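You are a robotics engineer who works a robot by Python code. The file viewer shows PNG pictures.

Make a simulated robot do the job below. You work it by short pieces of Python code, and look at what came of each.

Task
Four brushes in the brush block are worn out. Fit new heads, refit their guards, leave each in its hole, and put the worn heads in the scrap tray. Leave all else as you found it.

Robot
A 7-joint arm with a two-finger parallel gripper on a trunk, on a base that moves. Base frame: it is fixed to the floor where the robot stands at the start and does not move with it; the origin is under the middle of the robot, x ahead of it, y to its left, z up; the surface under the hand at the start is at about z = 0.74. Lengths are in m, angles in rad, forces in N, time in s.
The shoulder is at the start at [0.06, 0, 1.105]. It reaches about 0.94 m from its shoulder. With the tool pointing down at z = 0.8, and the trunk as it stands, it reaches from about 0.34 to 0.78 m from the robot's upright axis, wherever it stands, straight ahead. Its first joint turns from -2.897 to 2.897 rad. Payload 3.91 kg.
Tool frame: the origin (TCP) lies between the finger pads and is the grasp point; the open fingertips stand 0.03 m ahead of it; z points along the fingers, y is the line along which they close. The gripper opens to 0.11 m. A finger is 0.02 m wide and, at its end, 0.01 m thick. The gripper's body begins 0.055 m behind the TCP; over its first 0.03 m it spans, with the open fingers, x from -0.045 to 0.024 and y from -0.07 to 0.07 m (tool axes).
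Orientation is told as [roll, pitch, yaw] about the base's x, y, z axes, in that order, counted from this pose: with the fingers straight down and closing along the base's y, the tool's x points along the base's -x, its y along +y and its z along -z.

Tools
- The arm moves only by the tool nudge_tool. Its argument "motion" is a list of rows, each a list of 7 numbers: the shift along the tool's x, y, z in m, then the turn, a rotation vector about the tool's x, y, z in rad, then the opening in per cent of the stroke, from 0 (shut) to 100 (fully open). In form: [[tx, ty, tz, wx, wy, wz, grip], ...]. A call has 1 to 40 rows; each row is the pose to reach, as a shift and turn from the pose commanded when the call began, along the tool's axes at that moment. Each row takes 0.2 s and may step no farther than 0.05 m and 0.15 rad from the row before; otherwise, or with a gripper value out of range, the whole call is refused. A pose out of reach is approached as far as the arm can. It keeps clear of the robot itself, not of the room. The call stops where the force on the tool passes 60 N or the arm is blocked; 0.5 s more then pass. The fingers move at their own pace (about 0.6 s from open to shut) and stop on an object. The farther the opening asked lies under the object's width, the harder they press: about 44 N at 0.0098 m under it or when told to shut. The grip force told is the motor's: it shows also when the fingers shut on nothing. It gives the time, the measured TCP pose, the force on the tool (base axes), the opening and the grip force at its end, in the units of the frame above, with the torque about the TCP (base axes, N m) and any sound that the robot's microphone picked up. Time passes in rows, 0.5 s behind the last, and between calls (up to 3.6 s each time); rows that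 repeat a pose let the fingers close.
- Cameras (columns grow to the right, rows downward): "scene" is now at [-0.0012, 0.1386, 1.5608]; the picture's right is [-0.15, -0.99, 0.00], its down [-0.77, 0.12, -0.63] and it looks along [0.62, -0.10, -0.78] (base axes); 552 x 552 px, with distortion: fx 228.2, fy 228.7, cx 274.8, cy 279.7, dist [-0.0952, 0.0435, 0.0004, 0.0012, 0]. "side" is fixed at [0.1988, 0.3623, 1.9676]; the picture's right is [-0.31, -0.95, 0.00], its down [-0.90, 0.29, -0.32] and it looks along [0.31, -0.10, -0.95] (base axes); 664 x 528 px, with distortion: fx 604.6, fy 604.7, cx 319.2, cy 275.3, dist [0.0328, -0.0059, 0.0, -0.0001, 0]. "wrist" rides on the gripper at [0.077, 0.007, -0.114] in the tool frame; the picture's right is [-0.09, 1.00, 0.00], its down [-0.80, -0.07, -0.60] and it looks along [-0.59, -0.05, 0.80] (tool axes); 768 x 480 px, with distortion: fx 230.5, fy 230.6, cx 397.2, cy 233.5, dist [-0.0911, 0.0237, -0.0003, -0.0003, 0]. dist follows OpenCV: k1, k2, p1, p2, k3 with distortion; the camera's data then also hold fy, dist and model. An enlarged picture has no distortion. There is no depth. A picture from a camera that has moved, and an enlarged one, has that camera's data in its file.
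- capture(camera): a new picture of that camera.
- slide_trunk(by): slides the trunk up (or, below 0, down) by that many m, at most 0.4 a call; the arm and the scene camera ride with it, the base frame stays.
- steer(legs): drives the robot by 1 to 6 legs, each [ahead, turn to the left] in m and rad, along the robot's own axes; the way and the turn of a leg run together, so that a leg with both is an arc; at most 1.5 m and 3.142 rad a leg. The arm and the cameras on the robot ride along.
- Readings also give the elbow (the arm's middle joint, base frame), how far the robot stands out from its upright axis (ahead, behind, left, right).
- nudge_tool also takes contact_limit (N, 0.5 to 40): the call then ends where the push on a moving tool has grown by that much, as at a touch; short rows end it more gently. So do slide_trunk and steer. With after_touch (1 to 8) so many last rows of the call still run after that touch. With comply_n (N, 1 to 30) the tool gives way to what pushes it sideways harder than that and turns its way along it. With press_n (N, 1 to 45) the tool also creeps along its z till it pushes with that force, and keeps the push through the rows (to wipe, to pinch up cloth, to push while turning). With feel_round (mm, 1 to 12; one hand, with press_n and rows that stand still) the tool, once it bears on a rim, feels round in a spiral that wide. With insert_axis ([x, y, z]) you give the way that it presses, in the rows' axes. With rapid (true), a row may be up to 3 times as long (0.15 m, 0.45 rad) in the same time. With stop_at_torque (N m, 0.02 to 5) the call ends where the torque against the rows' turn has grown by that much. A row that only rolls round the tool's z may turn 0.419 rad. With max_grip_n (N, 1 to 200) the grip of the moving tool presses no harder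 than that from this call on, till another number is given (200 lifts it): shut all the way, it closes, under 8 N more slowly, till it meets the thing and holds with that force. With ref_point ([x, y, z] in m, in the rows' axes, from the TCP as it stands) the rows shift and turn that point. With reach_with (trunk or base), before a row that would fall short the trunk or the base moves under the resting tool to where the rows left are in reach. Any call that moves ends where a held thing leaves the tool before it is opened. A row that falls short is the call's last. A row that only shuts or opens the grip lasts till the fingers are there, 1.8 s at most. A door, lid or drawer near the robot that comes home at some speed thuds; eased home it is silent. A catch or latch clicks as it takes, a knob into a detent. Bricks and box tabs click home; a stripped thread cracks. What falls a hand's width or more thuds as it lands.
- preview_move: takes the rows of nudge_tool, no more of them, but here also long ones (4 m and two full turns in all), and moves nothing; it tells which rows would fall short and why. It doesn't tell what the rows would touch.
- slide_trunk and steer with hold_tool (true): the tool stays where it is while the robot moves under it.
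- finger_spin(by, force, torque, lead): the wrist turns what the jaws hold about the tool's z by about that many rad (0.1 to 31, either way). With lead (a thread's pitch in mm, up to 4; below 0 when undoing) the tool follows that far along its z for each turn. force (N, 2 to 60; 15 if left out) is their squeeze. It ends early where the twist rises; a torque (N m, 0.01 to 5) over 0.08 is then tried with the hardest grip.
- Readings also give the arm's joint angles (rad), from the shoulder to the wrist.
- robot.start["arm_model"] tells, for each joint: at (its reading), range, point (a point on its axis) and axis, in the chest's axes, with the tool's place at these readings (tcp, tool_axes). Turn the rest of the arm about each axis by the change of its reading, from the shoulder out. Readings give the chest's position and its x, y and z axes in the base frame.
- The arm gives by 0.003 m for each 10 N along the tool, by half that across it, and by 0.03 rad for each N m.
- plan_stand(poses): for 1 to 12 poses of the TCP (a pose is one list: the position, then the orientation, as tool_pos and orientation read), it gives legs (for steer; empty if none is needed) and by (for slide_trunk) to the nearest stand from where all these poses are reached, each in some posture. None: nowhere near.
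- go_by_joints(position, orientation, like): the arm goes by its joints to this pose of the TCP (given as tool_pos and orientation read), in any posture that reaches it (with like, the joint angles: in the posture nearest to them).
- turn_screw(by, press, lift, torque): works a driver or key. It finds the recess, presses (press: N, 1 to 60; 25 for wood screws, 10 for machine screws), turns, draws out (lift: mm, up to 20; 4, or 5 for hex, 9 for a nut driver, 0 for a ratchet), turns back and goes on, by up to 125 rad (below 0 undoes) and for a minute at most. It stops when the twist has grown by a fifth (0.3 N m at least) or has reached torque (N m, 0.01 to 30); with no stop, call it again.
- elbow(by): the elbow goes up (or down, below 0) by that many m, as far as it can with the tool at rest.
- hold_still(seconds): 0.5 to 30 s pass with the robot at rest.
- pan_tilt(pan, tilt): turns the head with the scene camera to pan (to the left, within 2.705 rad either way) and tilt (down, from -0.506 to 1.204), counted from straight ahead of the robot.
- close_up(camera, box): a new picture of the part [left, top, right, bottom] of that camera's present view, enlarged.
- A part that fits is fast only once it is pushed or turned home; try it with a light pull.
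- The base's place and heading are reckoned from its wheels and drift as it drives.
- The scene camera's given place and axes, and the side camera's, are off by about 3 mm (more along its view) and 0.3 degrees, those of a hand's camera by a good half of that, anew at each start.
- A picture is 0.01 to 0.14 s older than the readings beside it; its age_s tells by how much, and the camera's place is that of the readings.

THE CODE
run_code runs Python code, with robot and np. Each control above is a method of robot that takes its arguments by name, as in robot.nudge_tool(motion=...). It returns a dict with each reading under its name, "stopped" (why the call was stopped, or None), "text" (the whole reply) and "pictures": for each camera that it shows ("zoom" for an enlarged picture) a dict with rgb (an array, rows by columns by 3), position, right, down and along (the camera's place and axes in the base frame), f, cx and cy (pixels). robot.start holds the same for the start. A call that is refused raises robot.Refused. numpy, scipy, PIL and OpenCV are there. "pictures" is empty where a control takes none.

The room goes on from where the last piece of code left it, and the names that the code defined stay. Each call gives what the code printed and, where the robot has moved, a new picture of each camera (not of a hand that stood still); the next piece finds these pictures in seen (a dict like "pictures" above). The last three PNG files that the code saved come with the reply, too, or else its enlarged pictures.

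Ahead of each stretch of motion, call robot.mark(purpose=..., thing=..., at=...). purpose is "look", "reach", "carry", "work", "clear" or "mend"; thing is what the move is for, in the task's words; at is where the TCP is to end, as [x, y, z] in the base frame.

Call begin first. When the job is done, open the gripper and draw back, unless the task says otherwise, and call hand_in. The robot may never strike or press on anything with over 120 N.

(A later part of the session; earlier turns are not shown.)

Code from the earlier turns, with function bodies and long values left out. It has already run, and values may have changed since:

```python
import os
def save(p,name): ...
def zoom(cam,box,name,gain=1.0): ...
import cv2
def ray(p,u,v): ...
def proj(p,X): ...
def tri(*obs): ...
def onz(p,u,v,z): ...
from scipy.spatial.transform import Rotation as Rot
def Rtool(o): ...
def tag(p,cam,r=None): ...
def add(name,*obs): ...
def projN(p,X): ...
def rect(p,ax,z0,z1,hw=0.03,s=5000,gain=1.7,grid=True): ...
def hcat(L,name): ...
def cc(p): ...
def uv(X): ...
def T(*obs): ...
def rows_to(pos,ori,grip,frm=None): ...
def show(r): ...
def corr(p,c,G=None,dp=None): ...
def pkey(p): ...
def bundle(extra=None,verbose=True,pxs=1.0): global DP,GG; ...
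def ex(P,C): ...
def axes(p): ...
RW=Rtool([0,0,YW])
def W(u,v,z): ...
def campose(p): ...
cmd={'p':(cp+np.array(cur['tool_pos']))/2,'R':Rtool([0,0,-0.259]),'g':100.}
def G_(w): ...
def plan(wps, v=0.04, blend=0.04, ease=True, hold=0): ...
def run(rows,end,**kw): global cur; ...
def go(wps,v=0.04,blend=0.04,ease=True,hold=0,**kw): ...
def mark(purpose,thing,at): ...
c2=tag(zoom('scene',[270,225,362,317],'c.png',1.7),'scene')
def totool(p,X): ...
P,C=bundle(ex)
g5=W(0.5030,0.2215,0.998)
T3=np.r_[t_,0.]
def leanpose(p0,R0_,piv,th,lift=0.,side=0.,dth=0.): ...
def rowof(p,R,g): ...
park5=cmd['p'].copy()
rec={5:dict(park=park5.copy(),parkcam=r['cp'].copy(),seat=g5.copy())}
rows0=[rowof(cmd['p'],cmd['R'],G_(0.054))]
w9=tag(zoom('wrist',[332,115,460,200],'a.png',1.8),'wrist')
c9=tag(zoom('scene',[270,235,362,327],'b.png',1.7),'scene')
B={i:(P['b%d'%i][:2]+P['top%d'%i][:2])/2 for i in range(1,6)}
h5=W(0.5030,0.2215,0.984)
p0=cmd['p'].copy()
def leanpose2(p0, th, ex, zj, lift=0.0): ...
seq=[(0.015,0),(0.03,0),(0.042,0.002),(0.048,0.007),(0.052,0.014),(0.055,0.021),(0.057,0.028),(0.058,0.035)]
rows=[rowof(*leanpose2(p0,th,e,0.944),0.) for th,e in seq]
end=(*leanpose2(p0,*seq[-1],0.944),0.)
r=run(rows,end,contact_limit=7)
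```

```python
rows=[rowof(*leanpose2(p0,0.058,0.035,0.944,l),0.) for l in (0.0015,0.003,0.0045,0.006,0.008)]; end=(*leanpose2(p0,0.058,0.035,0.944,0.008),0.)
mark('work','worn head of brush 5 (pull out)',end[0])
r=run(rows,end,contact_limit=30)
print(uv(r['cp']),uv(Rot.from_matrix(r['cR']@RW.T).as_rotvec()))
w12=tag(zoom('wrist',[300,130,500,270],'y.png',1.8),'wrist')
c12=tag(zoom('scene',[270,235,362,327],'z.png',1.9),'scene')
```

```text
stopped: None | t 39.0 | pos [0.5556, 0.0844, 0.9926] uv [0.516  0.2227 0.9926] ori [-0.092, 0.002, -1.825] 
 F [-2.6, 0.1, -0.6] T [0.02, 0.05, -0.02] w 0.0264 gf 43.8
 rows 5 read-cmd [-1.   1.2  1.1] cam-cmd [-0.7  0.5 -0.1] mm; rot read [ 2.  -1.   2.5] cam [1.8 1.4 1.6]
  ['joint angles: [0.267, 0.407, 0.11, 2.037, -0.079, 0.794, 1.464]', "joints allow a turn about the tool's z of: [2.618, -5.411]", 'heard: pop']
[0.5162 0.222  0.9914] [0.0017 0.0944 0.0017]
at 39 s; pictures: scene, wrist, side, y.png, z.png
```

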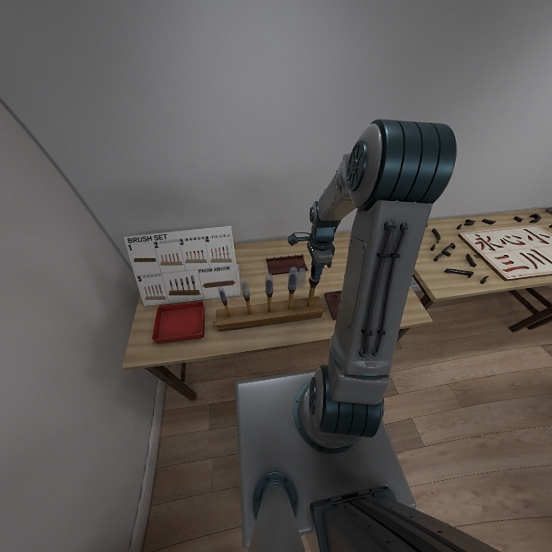

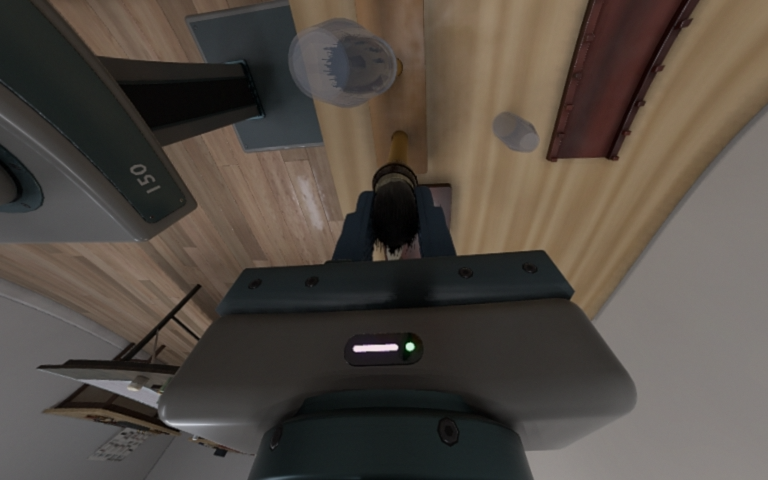

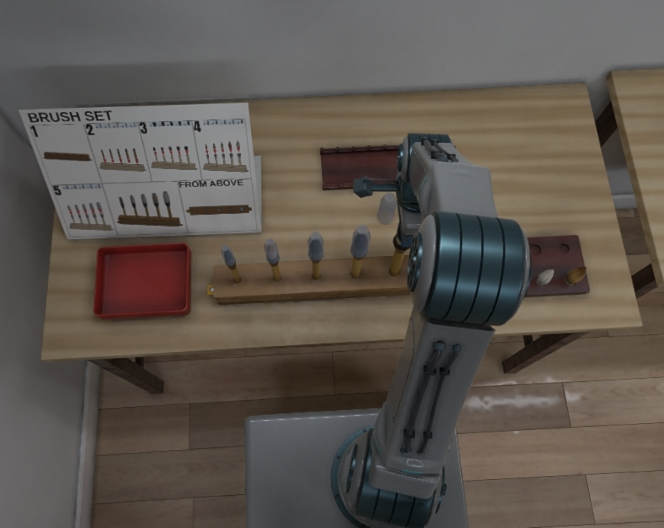

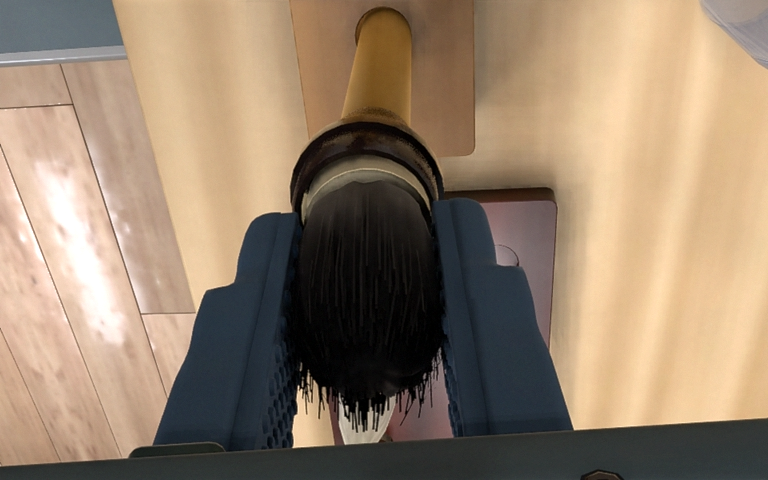

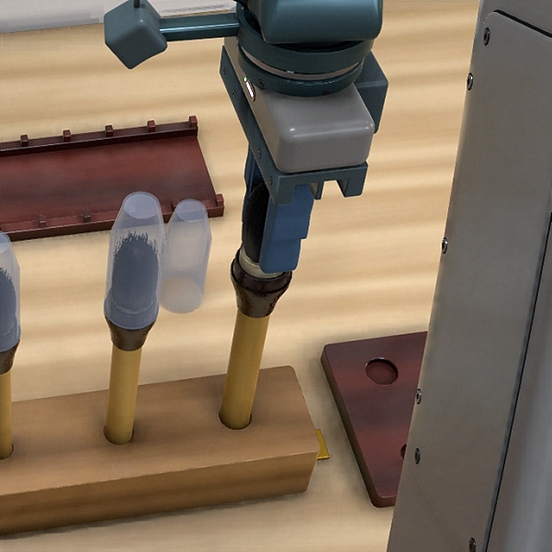

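```python
seq=[(0.042,0.015,0.0085),(0.022,0.004,0.009),(0.006,0.0,0.010),(0.0,0.0,0.013),(0,0,0.022),(0,0,0.036)]
rows=[rowof(*leanpose2(p0,th,e,0.944,l),0.) for th,e,l in seq]; end=(*leanpose2(p0,0,0,0.944,0.036),0.)
mark('work','worn head of brush 5 (pull out)',end[0])
r=run(rows,end)
w13=tag(zoom('wrist',[332,115,460,200],'a.png',2.0),'wrist')
c13=tag(zoom('scene',[270,235,362,327],'b.png',1.9),'scene')
hcat([rect(c13,B[5],0.86,1.04,s=6000,gain=2.2),rect(c9,B[5],0.86,1.04,s=6000,gain=2.2)],'c.png')
```

```text
stopped: None | t 40.6 | pos [0.5435, 0.0887, 1.0214] uv [0.5032 0.2238 1.0214] ori [-0.001, -0.001, -1.825] 
 F [-1.0, -0.4, 0.5] T [0.0, -0.01, 0.03] w 0.0264 gf 43.3
 rows 6 read-cmd [0.2 2.3 1.4] cam-cmd [-1.   2.3  2. ] mm; rot read [-1.   1.   2.5] cam [-3.1  2.3  0.4]
  ['joint angles: [0.288, 0.284, 0.117, 2.117, -0.051, 0.745, 1.431]', "joints allow a turn about the tool's z of: [1.745, -5.411]"]
at 41 s; pictures: scene, wrist, side, a.png, b.png, c.png
```

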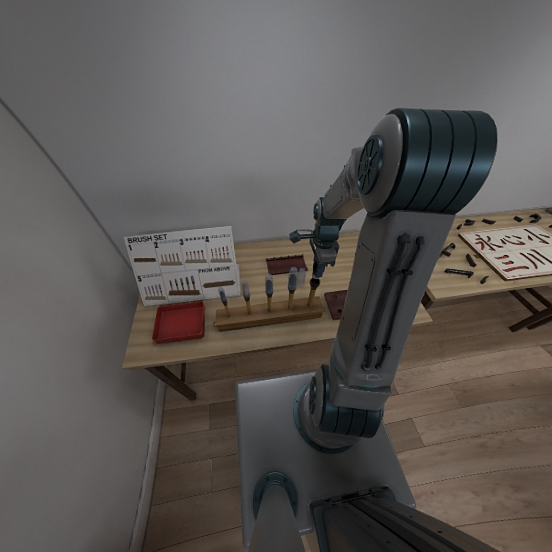

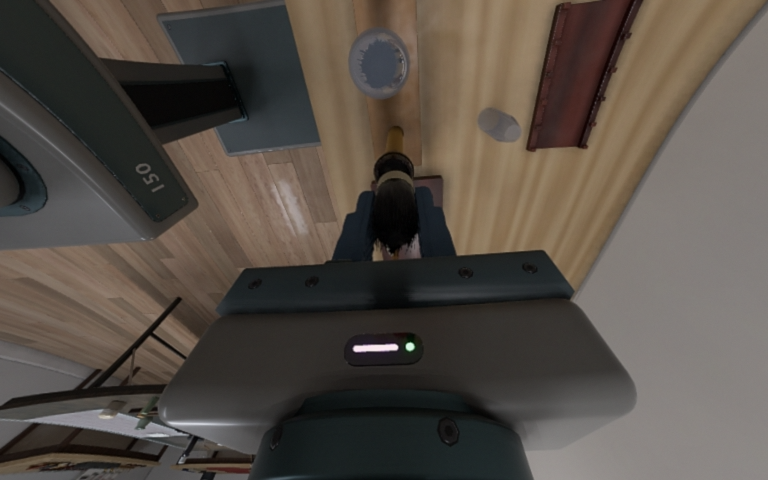

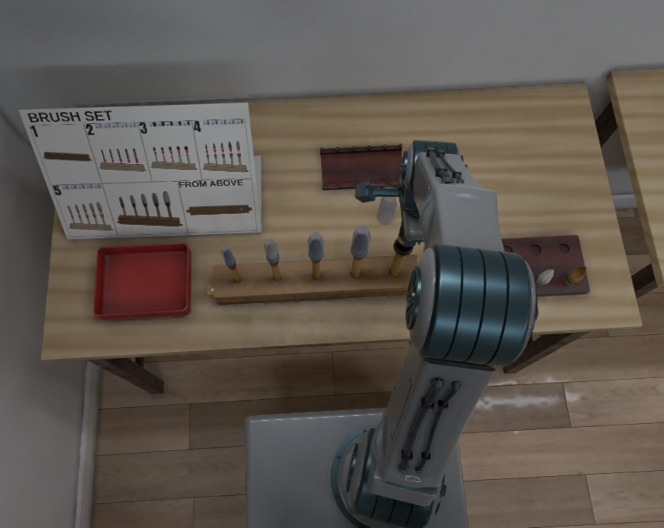

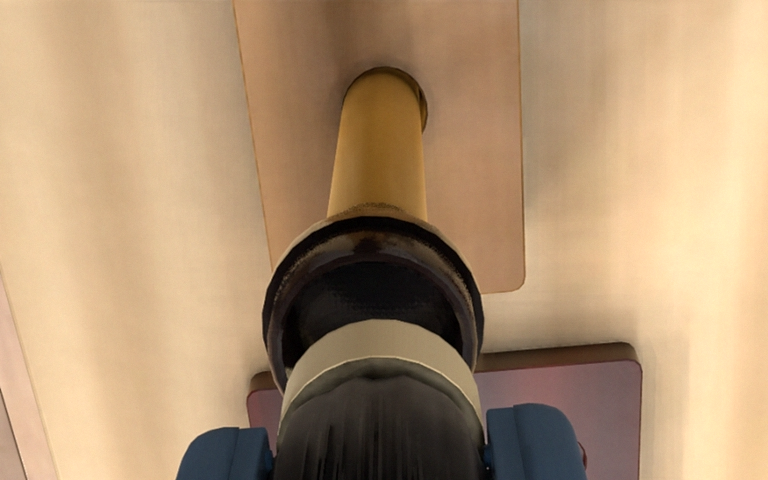

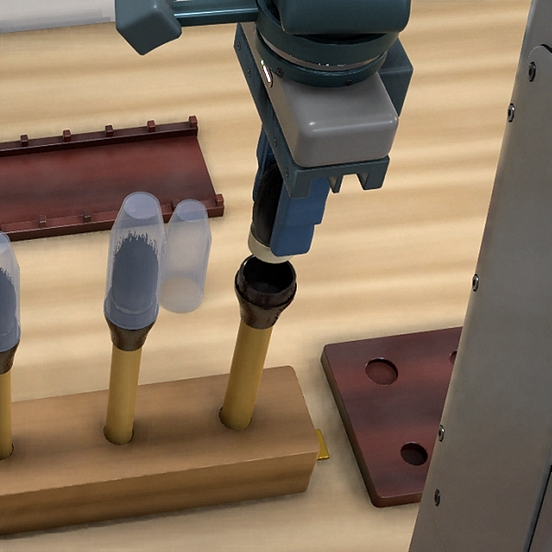

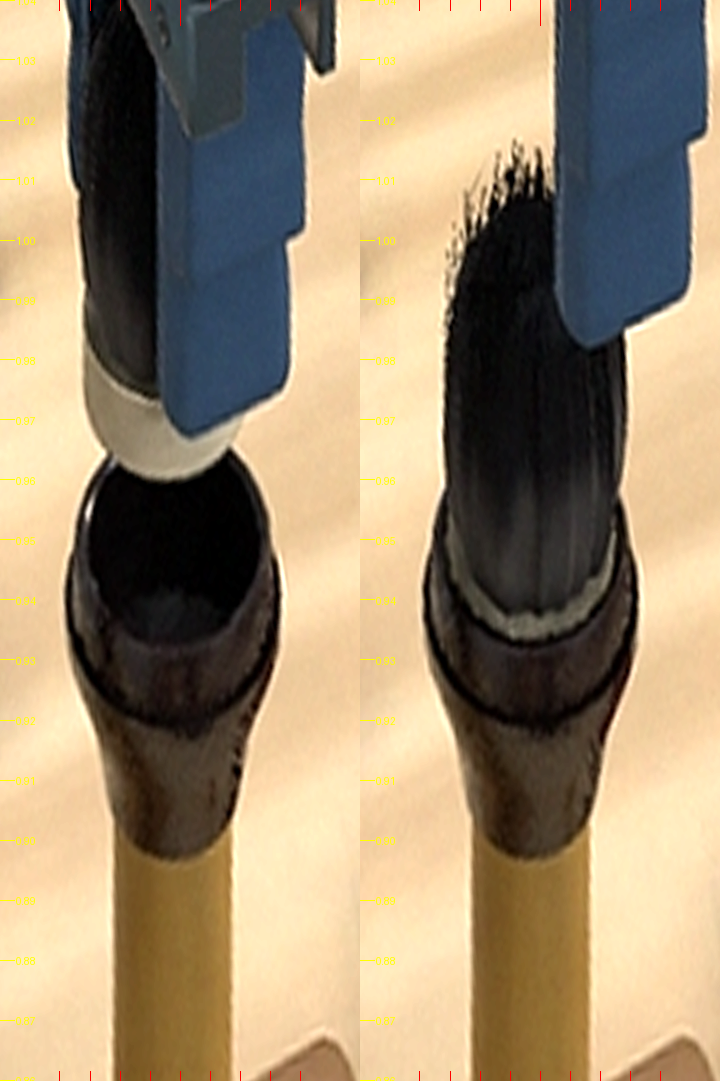

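```python
tr5=W(0.522,0.795,0.789)
mark('carry','worn head of brush 5 to the scrap tray',tr5)
r=go([(W(0.503,0.2215,1.105),None,None),(W(0.505,0.45,1.09),None,None),(W(0.522,0.795,1.02),None,None),(tr5+[0,0,0.012],None,None)],v=0.048,blend=[0.035,0.1,0.14])
r=go([(tr5+[0,0,-0.006],None,None)],v=0.003,ease=False,contact_limit=2.5)
```

```text
stopped: None | t 45.2 | pos [0.7075, 0.6372, 0.8014] uv [0.5225 0.7959 0.8014] ori [-0.003, -0.001, -1.825] 
 F [0.6, 0.5, -0.3] T [-0.02, -0.03, 0.01] w 0.0264 gf 43.8
 rows 20 read-cmd [0.5 0.9 0.4] cam-cmd [-0.1 -0.4  0.7] mm; rot read [-1.   3.   2.5] cam [-1.7  4.9  0.9]
  ['joint angles: [-0.728, 1.201, 0.276, 1.127, -0.34, 0.86, 2.627]', "joints allow a turn about the tool's z of: [1.047, -5.934]"]
stopped: stopped in row 5: the force on the tool changed by as much as was asked; the commanded pose now lies on the row's line, as far along as the tool got | t 46.8 | pos [0.7073, 0.6384, 0.7923] uv [0.522  0.7971 0.7923] ori [-0.001, -0.001, -1.825] 
 F [0.1, -0.6, 1.1] T [-0.01, 0.02, 0.02] w 0.0264 gf 43.9
 rows 7 read-cmd [0.  2.1 9.3] cam-cmd [0.  1.3 8.5] mm; rot read [-1.   1.   2.5] cam [-1.6  3.7  1.2]
  ['joint angles: [-0.733, 1.22, 0.271, 1.112, -0.339, 0.853, 2.625]', "joints allow a turn about the tool's z of: [0.873, -5.934]", "stopped in row 5: the force on the tool changed by as much as was asked; the commanded pose now lies on the row's line, as far along as the tool got"]
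at 47 s; pictures: scene, wrist, side
```

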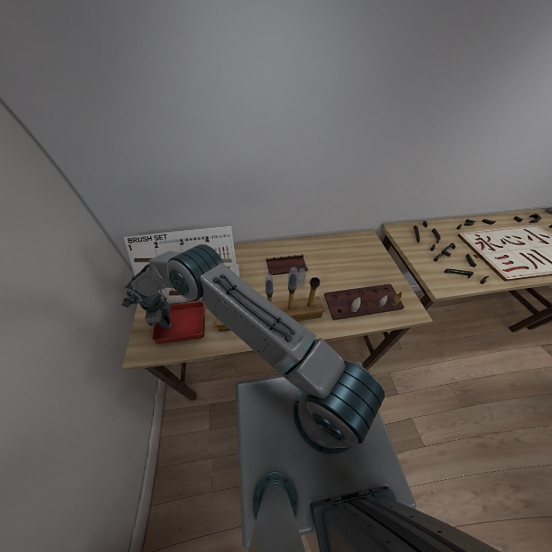

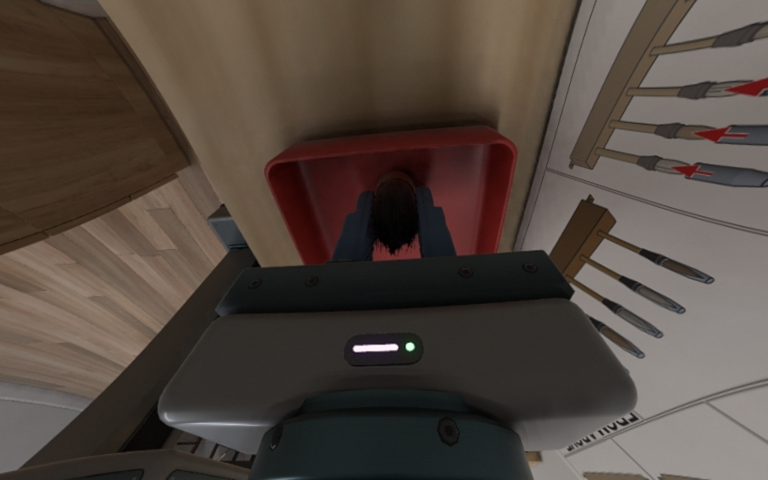

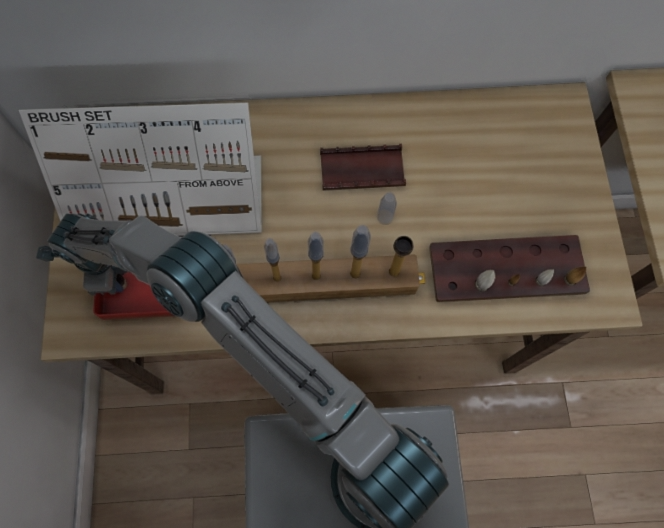

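```python
sF=tag(zoom('side',[370,215,480,302],'a.png',2.0),'side')
cmd['p']=W(0.522,0.795,0.7912)
u_=(P['g3']-P['g2'])[:2]/4
H={5:P['h2'][:2]-u_,1:P['h2'][:2]-2*u_,3:P['h2'][:2]-3*u_,4:P['h2'][:2]-4*u_}
for i in H: print(i,uv(H[i]),uv(P['t%d'%i]))
mark('clear','worn head of brush 5',cmd['p']+[0,0,0.08])
rows0=[rowof(cmd['p'],cmd['R'],G_(0.048))]; cmd['g']=G_(0.048)
hu,hv=uv(P['t5'])[:2]+[0.0008,-0.001]
rows,end=plan([(W(0.522,0.795,1.0),None,None),(W(0.49,0.50,1.075),None,None),(W(hu,0.25,1.085),None,None),(W(hu,hv,1.06),None,G_(0.052)),(W(hu,hv,0.885),None,None)],v=0.048,blend=[0.12,0.1,0.1,0.11])
mark('reach','new head for brush 5',W(hu,hv,0.801))
r=run(rows0+rows,end)
w14=tag(zoom('wrist',[332,115,460,200],'b.png',1.6),'wrist')
print(proj(cc(w14),P['t5']),proj(cc(w14),P['h2']),proj(cc(w14),P['g1']))
```

```text
5 [0.4779 0.0357] [0.4783 0.0355 0.8448]
1 [ 0.478  -0.0259] [ 0.4775 -0.0254  0.8135]
3 [ 0.4782 -0.0876] [ 0.4787 -0.0883  0.8276]
4 [ 0.4783 -0.1493] [ 0.4783 -0.1497  0.8365]
stopped: None | t 52.5 | pos [0.4724, -0.087, 0.886] uv [0.479  0.0358 0.886 ] ori [-0.001, -0.002, -1.833] 
 F [-0.2, -0.4, 0.2] T [-0.02, -0.06, -0.04] w 0.0514 gf 0.0
 rows 26 read-cmd [-0.1  1.3  1. ] cam-cmd [0.  2.2 1.2] mm; rot read [-2.   1.  -5.5] cam [-1.2  3.3 -4.4]
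  ['joint angles: [0.581, 0.656, -0.033, 2.0, 0.038, 0.487, 0.934]', "joints allow a turn about the tool's z of: [2.967, -4.887]"]
[378.4727 443.4637] [ 345.3569 -135.3407] [744.3199 204.6815]
at 52 s; pictures: scene, wrist, side, a.png, b.png
```

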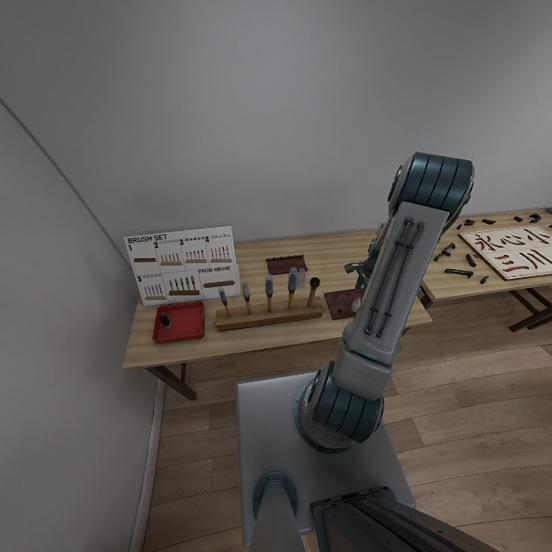

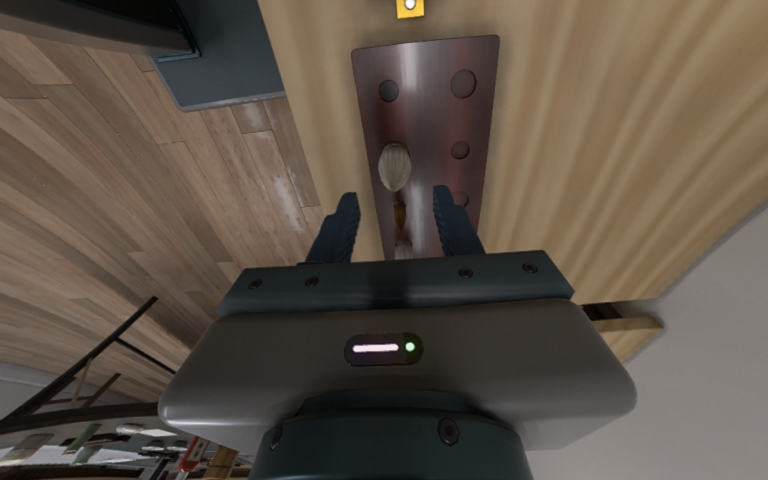

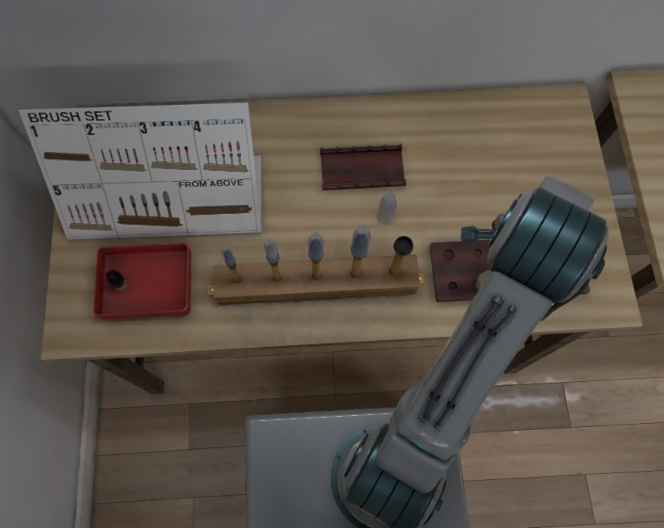

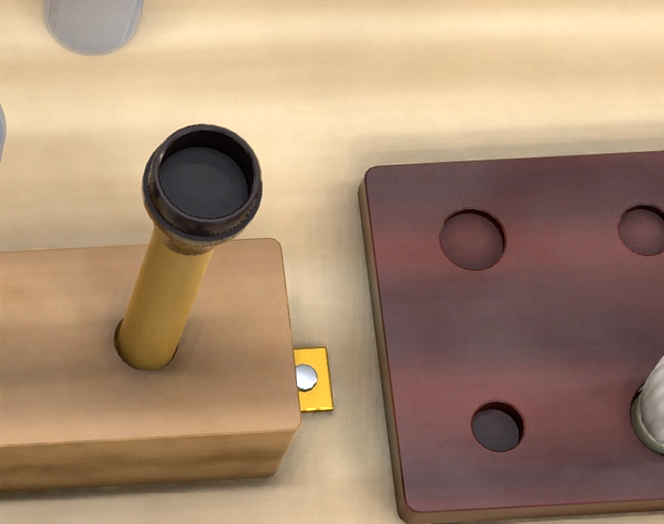

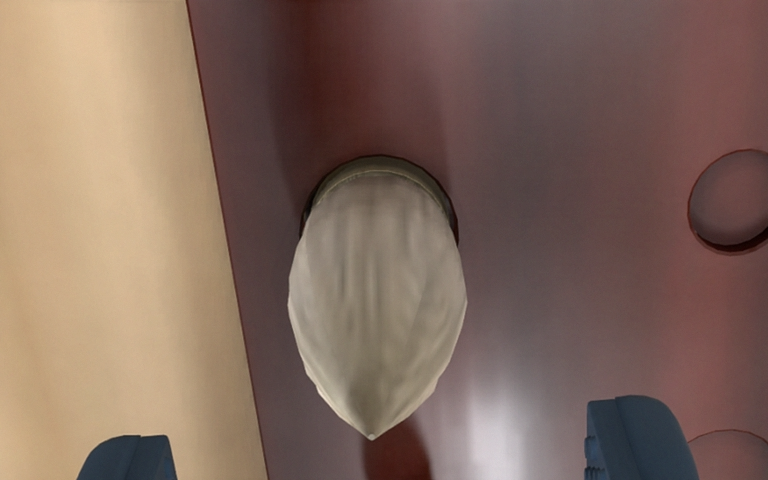

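```python
n5=W(0.4782,0.0340,0.801)
mark('reach','new head for brush 5',n5)
rows,end=plan([(n5,None,G_(0.045))],v=0.03)
rows+= [rows[-1][:6]+[0.]]; end=(end[0],end[1],0.)
r=run(rows,end,max_grip_n=30)
rec[5].update(ncam=r['cp'].copy(),nR=r['cR'].copy())
w15=tag(zoom('wrist',[332,140,460,270],'a.png',1.6),'wrist')
s5=W(0.5025,0.2210,0.995)
mark('carry','new head to brush 5',s5)
r=go([(n5+[0,0,0.10],None,None),(W(0.485,0.06,1.045),None,None),(s5+[0,0,0.06],None,None),(s5+[0,0,0.024],None,None)],v=0.045,blend=[0.05,0.08,0.035])
w16=tag(zoom('wrist',[332,125,460,205],'b.png',2.0),'wrist')
c16=tag(zoom('scene',[270,235,362,327],'x.png',1.9),'scene'); os.remove('x.png')
hcat([rect(c16,B[5],0.88,1.02,s=7000,gain=2.2),rect(c13,B[5],0.88,1.02,s=7000,gain=2.2)],'c.png')
```

```text
stopped: None | t 54.6 | pos [0.4725, -0.0879, 0.8023] uv [0.4793 0.0349 0.8023] ori [-0.003, -0.001, -1.833] 
 F [0.7, -0.1, -0.3] T [0.03, -0.01, -0.02] w 0.0285 gf 21.0
 rows 6 read-cmd [1.1 0.9 1.3] cam-cmd [-0.4  1.8  1. ] mm; rot read [-1.   3.  -5.5] cam [-0.6  3.4 -4.3]
  ['joint angles: [0.588, 0.852, -0.026, 1.965, 0.056, 0.328, 0.916]', "joints allow a turn about the tool's z of: [2.967, -4.887]"]
stopped: None | t 57.6 | pos [0.5425, 0.0874, 1.0202] uv [0.5025 0.2223 1.0202] ori [-0.003, -0.001, -1.833] 
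 F [-0.3, 0.1, 0.3] T [-0.01, 0.0, 0.02] w 0.0285 gf 26.0
 rows 12 read-cmd [0.  1.3 1.2] cam-cmd [-1.   0.8  2.6] mm; rot read [-1.   3.  -5.5] cam [-2.3  4.8 -6.5]
  ['joint angles: [0.22, 0.286, 0.037, 2.121, -0.017, 0.738, 1.401]', "joints allow a turn about the tool's z of: [2.618, -5.411]"]
at 58 s; pictures: scene, wrist, side, a.png, b.png, c.png
```

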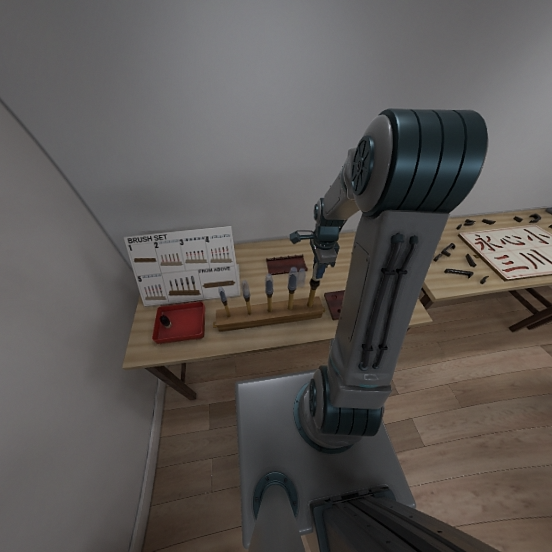

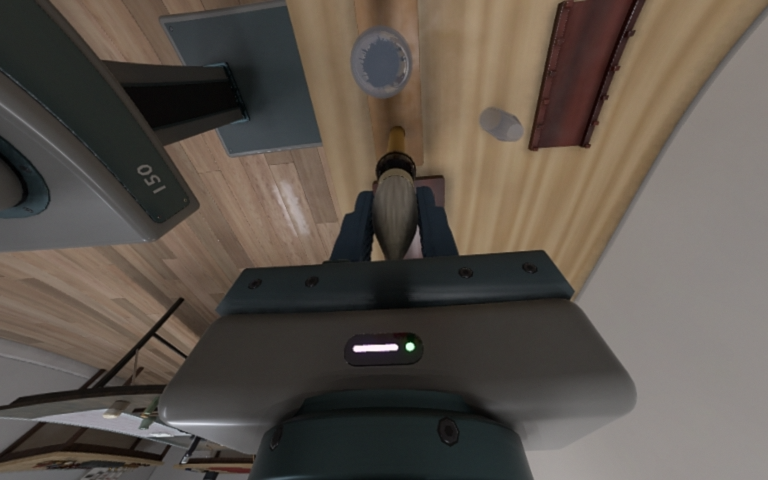

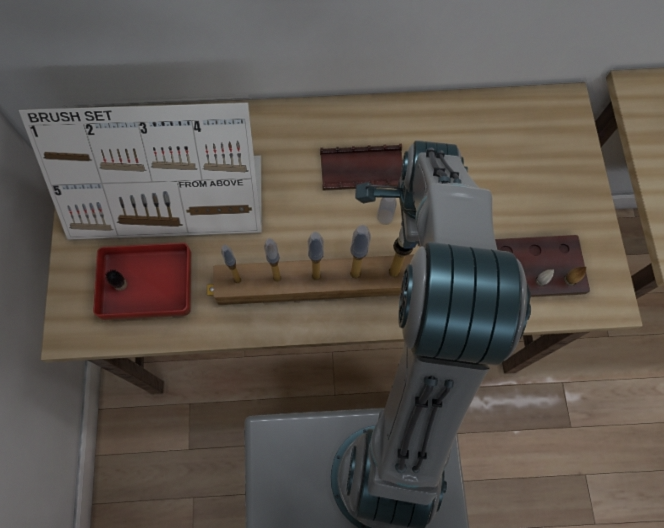

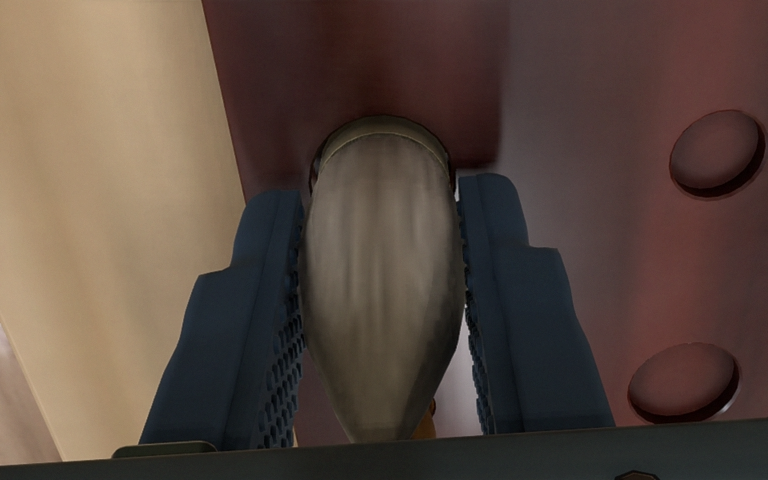

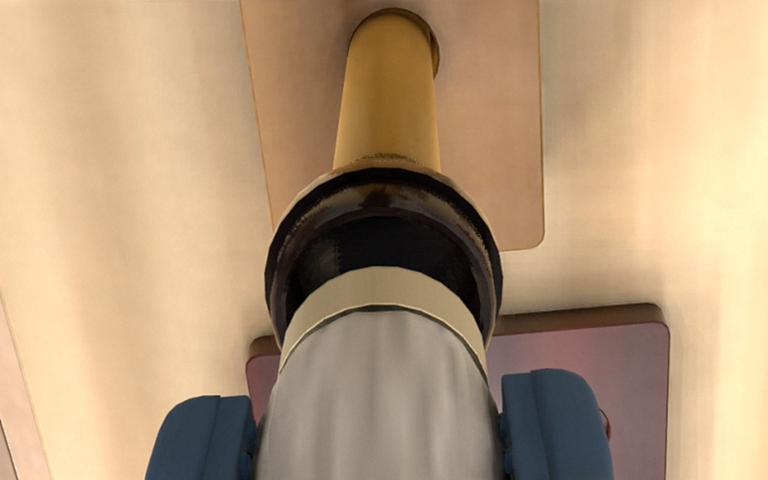

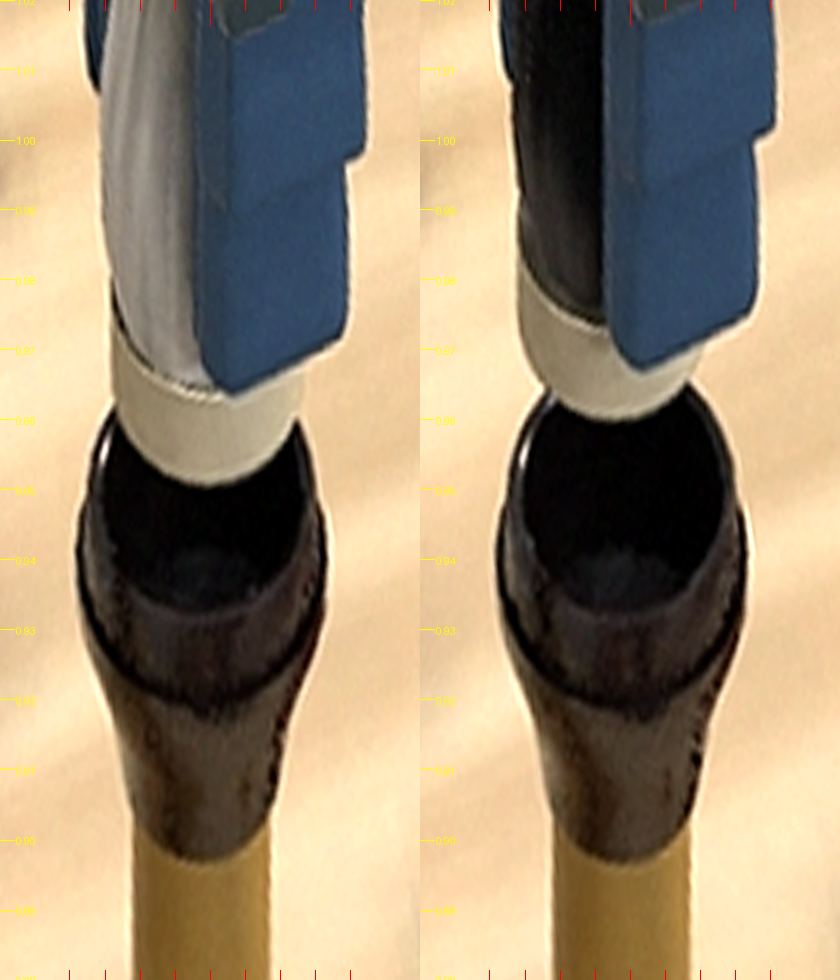

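```python
def lat(p,ax,u,v):
    # lateral offset (mm, to the picture's right about the upright) of a pixel's ray from the upright axis ax, and height where it passes it
    q=cc(p); o,d=ray(q,u,v); n=np.array(ax[:2])-o[:2]; D=np.linalg.norm(n); n/=D; t=np.array([n[1],-n[0]])
    s=D/(d[:2]@n); return (s*d[:2]@t)*1000, o[2]+s*d[2], t
hcat([rect(w16,B[5],0.87,1.0,s=7000,gain=2.2),rect(w13,B[5],0.87,1.0,s=7000,gain=2.2)],'c.png')
print(uv(lat(w16,B[5],384,285)[2]),uv(lat(c16,B[5],260,285)[2]))
```

```text
[-0.9944  0.1059] [-0.4219 -0.9066]
at 58 s; pictures: c.png
```

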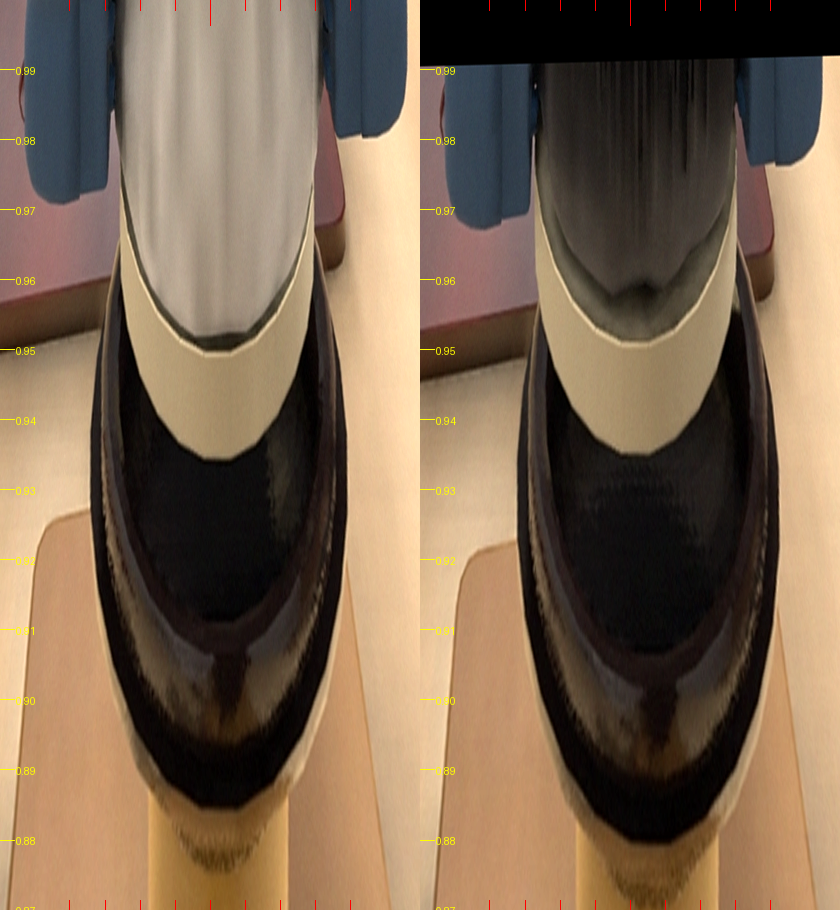

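```python
a5=W(0.5024,0.2220,1.019)
mark('work','new head into the ferrule of brush 5',np.r_[a5[:2],0.992])
r=go([(a5+[0,0,-0.005],None,None),(np.r_[a5[:2],0.987],None,None)],v=0.003,blend=0.002,ease=False,contact_limit=4)
print(uv(r['cp']))
w17=tag(zoom('wrist',[332,125,460,205],'a.png',2.0),'wrist')
c17=tag(zoom('scene',[270,235,362,327],'x.png',1.9),'scene'); os.remove('x.png')
hcat([rect(c17,B[5],0.88,1.02,s=7000,gain=2.2),rect(c9,B[5],0.88,1.02,s=7000,gain=2.2)],'c.png')
```

```text
stopped: stopped in row 11: the force on the tool changed by as much as was asked; the commanded pose now lies on the row's line, as far along as the tool got | t 60.5 | pos [0.543, 0.0893, 0.9915] uv [0.5025 0.2242 0.9915] ori [-0.003, -0.001, -1.833] 
 F [0.5, -0.3, 1.0] T [-0.03, 0.01, 0.01] w 0.0285 gf 26.3
 rows 11 read-cmd [0.1 2.2 4.5] cam-cmd [-0.6  1.6  5.5] mm; rot read [-1.   3.  -5.5] cam [ 0.3  4.4 -4.7]
  ['joint angles: [0.25, 0.34, 0.077, 2.143, -0.044, 0.663, 1.431]', "joints allow a turn about the tool's z of: [2.618, -5.411]", 'heard: snap', "stopped in row 11: the force on the tool changed by as much as was asked; the commanded pose now lies on the row's line, as far along as the tool got"]
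[0.5018 0.2236 0.9925]
at 61 s; pictures: scene, wrist, side, a.png, c.png
```

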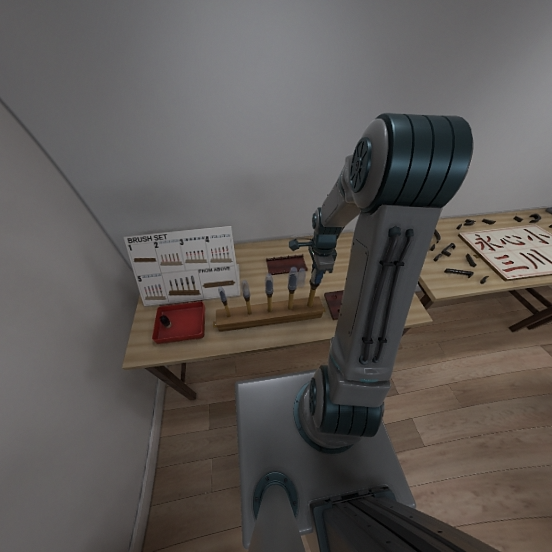

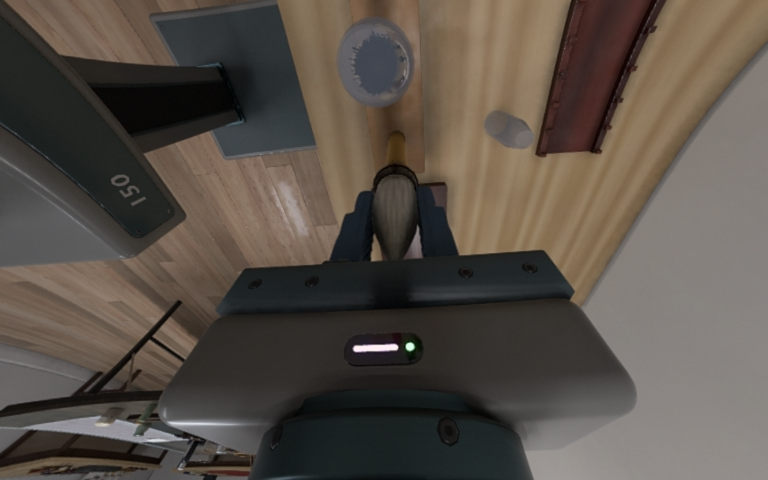

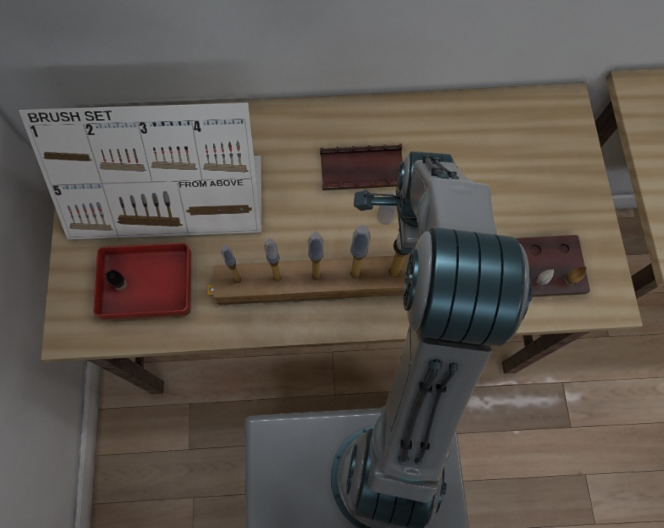

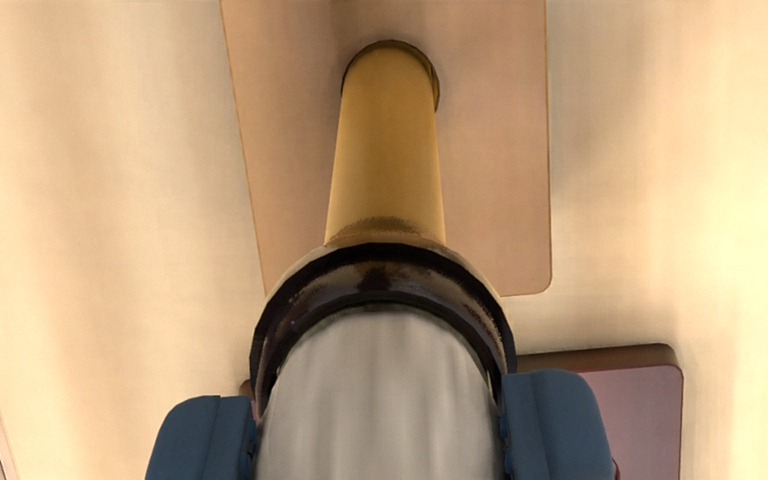

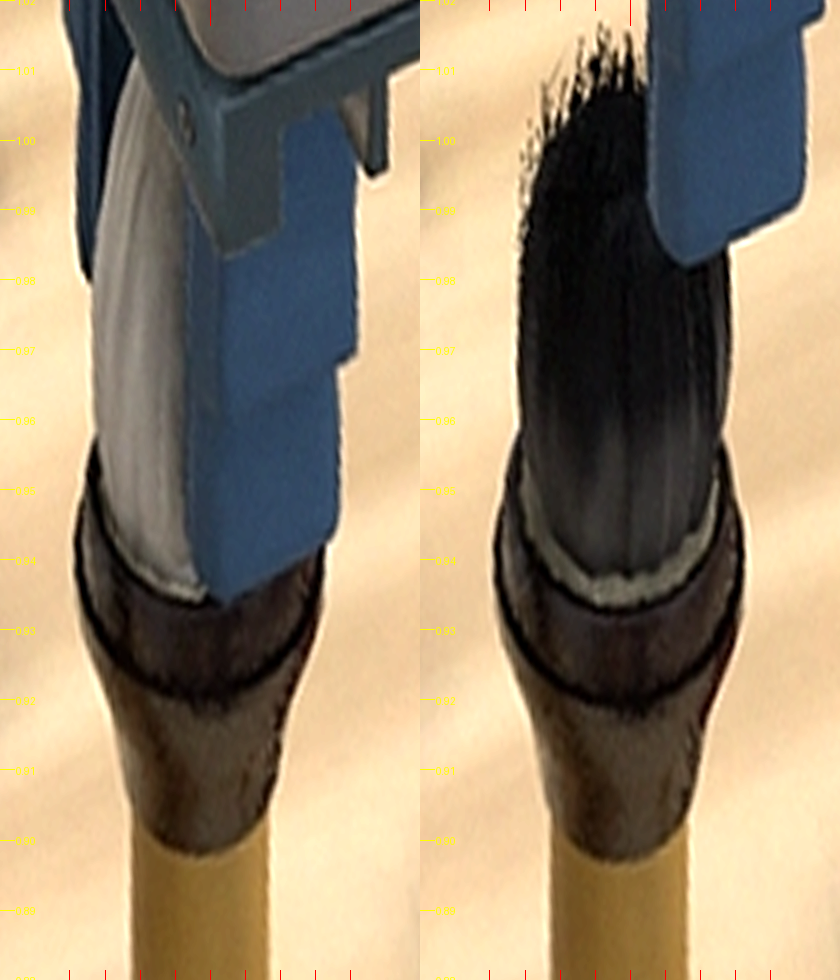

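```python
def shift(p,q,box):
    x0,y0,x1,y1=box
    a=cv2.cvtColor(p['rgb'],cv2.COLOR_RGB2GRAY).astype(np.float32); b=cv2.cvtColor(q['rgb'],cv2.COLOR_RGB2GRAY).astype(np.float32)
    m=12; res=cv2.matchTemplate(b[y0-m:y1+m,x0-m:x1+m],a[y0:y1,x0:x1],cv2.TM_CCOEFF_NORMED)
    _,s,_,(i,j)=cv2.minMaxLoc(res)
    f=lambda l,c,r_:0.5*(l-r_)/(l-2*c+r_)
    return round(i-m+f(res[j,i-1],res[j,i],res[j,i+1]),2),round(j-m+f(res[j-1,i],res[j,i],res[j+1,i]),2),round(s,3)
for q in (c17,c13,c9):
    print('ferrule',shift(c16,q,(232,305,290,340)),'brush4',shift(c16,q,(100,315,160,360)))
```

```text
ferrule (np.float32(0.06), np.float32(-1.82), 0.996) brush4 (np.float32(0.15), np.float32(-0.75), 0.995)
ferrule (np.float32(0.26), np.float32(-0.56), 0.992) brush4 (np.float32(0.11), np.float32(-0.77), 0.996)
ferrule (np.float32(0.08), np.float32(-1.66), 0.994) brush4 (np.float32(0.03), np.float32(-1.38), 0.994)
at 61 s; pictures: none, as the robot has not moved
```

```python
cmd['p']=np.r_[a5[:2],0.9908]
mark('clear','new head of brush 5',np.r_[a5[:2],1.08])
cmd0=cmd['p']+[0,0,-0.0008]
rows0=[rowof(cmd0,cmd['R'],0.),rowof(cmd0,cmd['R'],G_(0.052))]; cmd['g']=G_(0.052)
rows,end=plan([(np.r_[a5[:2],1.10],None,None),(np.r_[park5[:2],1.085],None,G_(0.056)),(park5+[0,0,0.07],None,None),(park5+[0,0,0.0005],None,G_(0.052))],v=0.045,blend=[0.035,0.09,0.03])
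rows+= [rows[-1][:6]+[0.]]; end=(end[0],end[1],0.)
mark('reach','guard of brush 5',park5)
r=run(rows0+rows,end,max_grip_n=20)
w18=tag(zoom('wrist',[300,130,500,270],'a.png',1.5),'wrist')
c18=tag(zoom('scene',[270,235,362,327],'b.png',1.9),'scene')
```

```text
stopped: None | t 65.8 | pos [0.6841, 0.0509, 0.7992] uv [0.6488 0.2229 0.7992] ori [0.004, -0.003, -1.834] 
 F [0.3, 0.3, 0.1] T [0.03, 0.0, -0.04] w 0.0363 gf 17.3
 rows 17 read-cmd [-1.2  1.4  1.5] cam-cmd [-1.3  1.3  0.7] mm; rot read [-3.  -4.  -6.5] cam [-1.  -3.4 -3.7]
  ['joint angles: [0.159, 0.984, 0.033, 1.616, -0.058, 0.539, 1.484]', "joints allow a turn about the tool's z of: [2.269, -5.236]"]
at 66 s; pictures: scene, wrist, side, a.png, b.png
```

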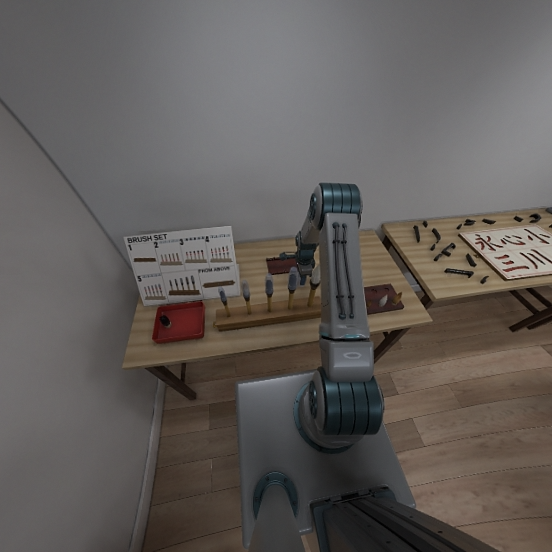

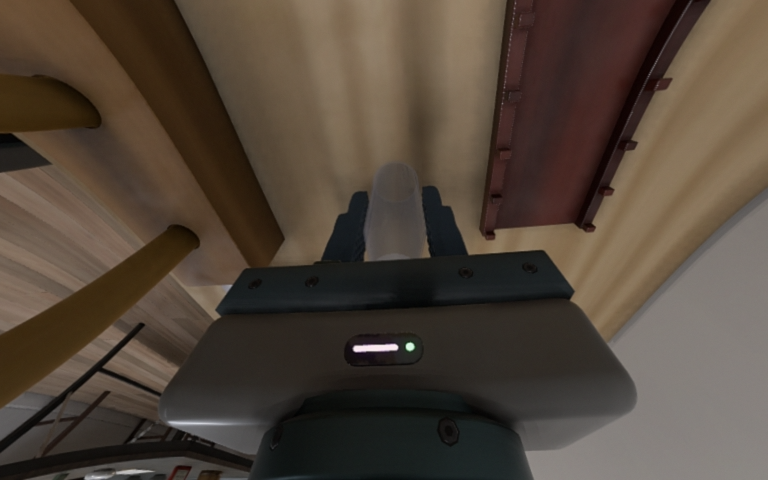

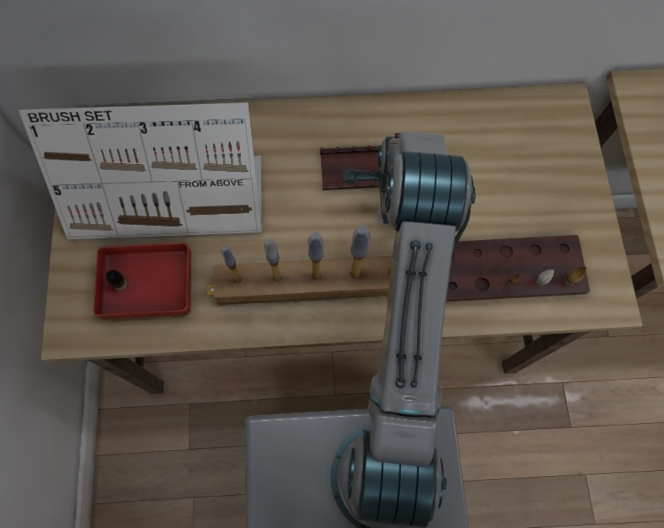

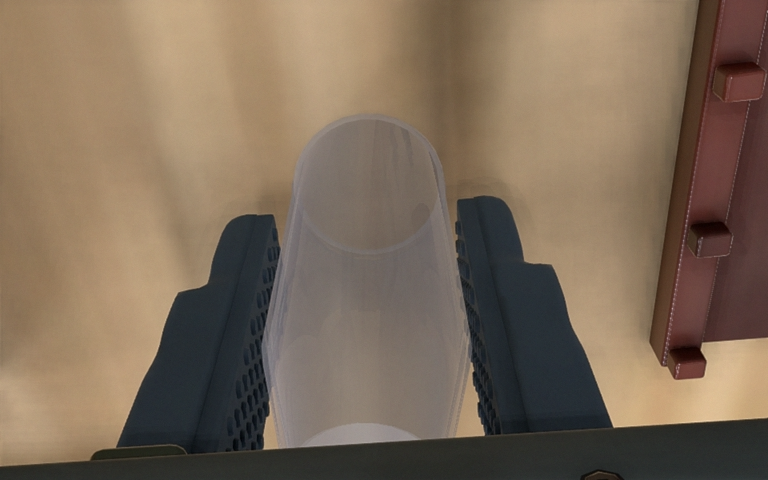

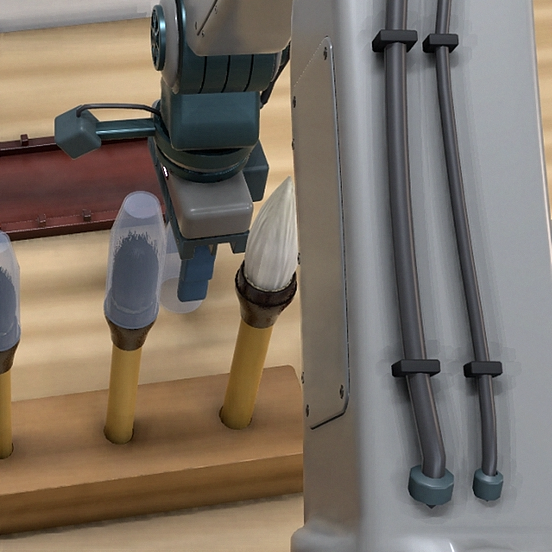

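```python
b5=W(0.5026,0.2217,0.998)
mark('carry','guard onto brush 5',b5)
r=go([(np.r_[park5[:2],1.12],None,None),(np.r_[b5[:2],1.135],None,None),(np.r_[b5[:2],1.065],None,None)],v=0.045,blend=[0.09,0.03])
w19=tag(zoom('wrist',[332,115,460,205],'a.png',1.8),'wrist')
c19=tag(zoom('scene',[270,225,362,317],'x.png',1.9),'scene'); os.remove('x.png')
hcat([rect(c19,B[5],0.90,1.05,s=7000,gain=2.0),rect(w19,B[5],0.88,1.03,s=7000,gain=2.0)],'c.png')
```

```text
stopped: None | t 69.1 | pos [0.541, 0.0883, 1.0653] uv [0.5009 0.2228 1.0653] ori [0.004, -0.003, -1.834] 
 F [-0.2, 0.9, -0.5] T [-0.01, -0.01, 0.01] w 0.0363 gf 17.1
 rows 14 read-cmd [-1.7  1.1  0.3] cam-cmd [-1.5  1.8  0.7] mm; rot read [-3.  -4.  -6.5] cam [-3.3 -3.8 -4.4]
  ['joint angles: [0.243, 0.202, 0.066, 2.073, -0.019, 0.862, 1.408]', "joints allow a turn about the tool's z of: [1.745, -5.411]"]
at 69 s; pictures: scene, wrist, side, a.png, c.png
```

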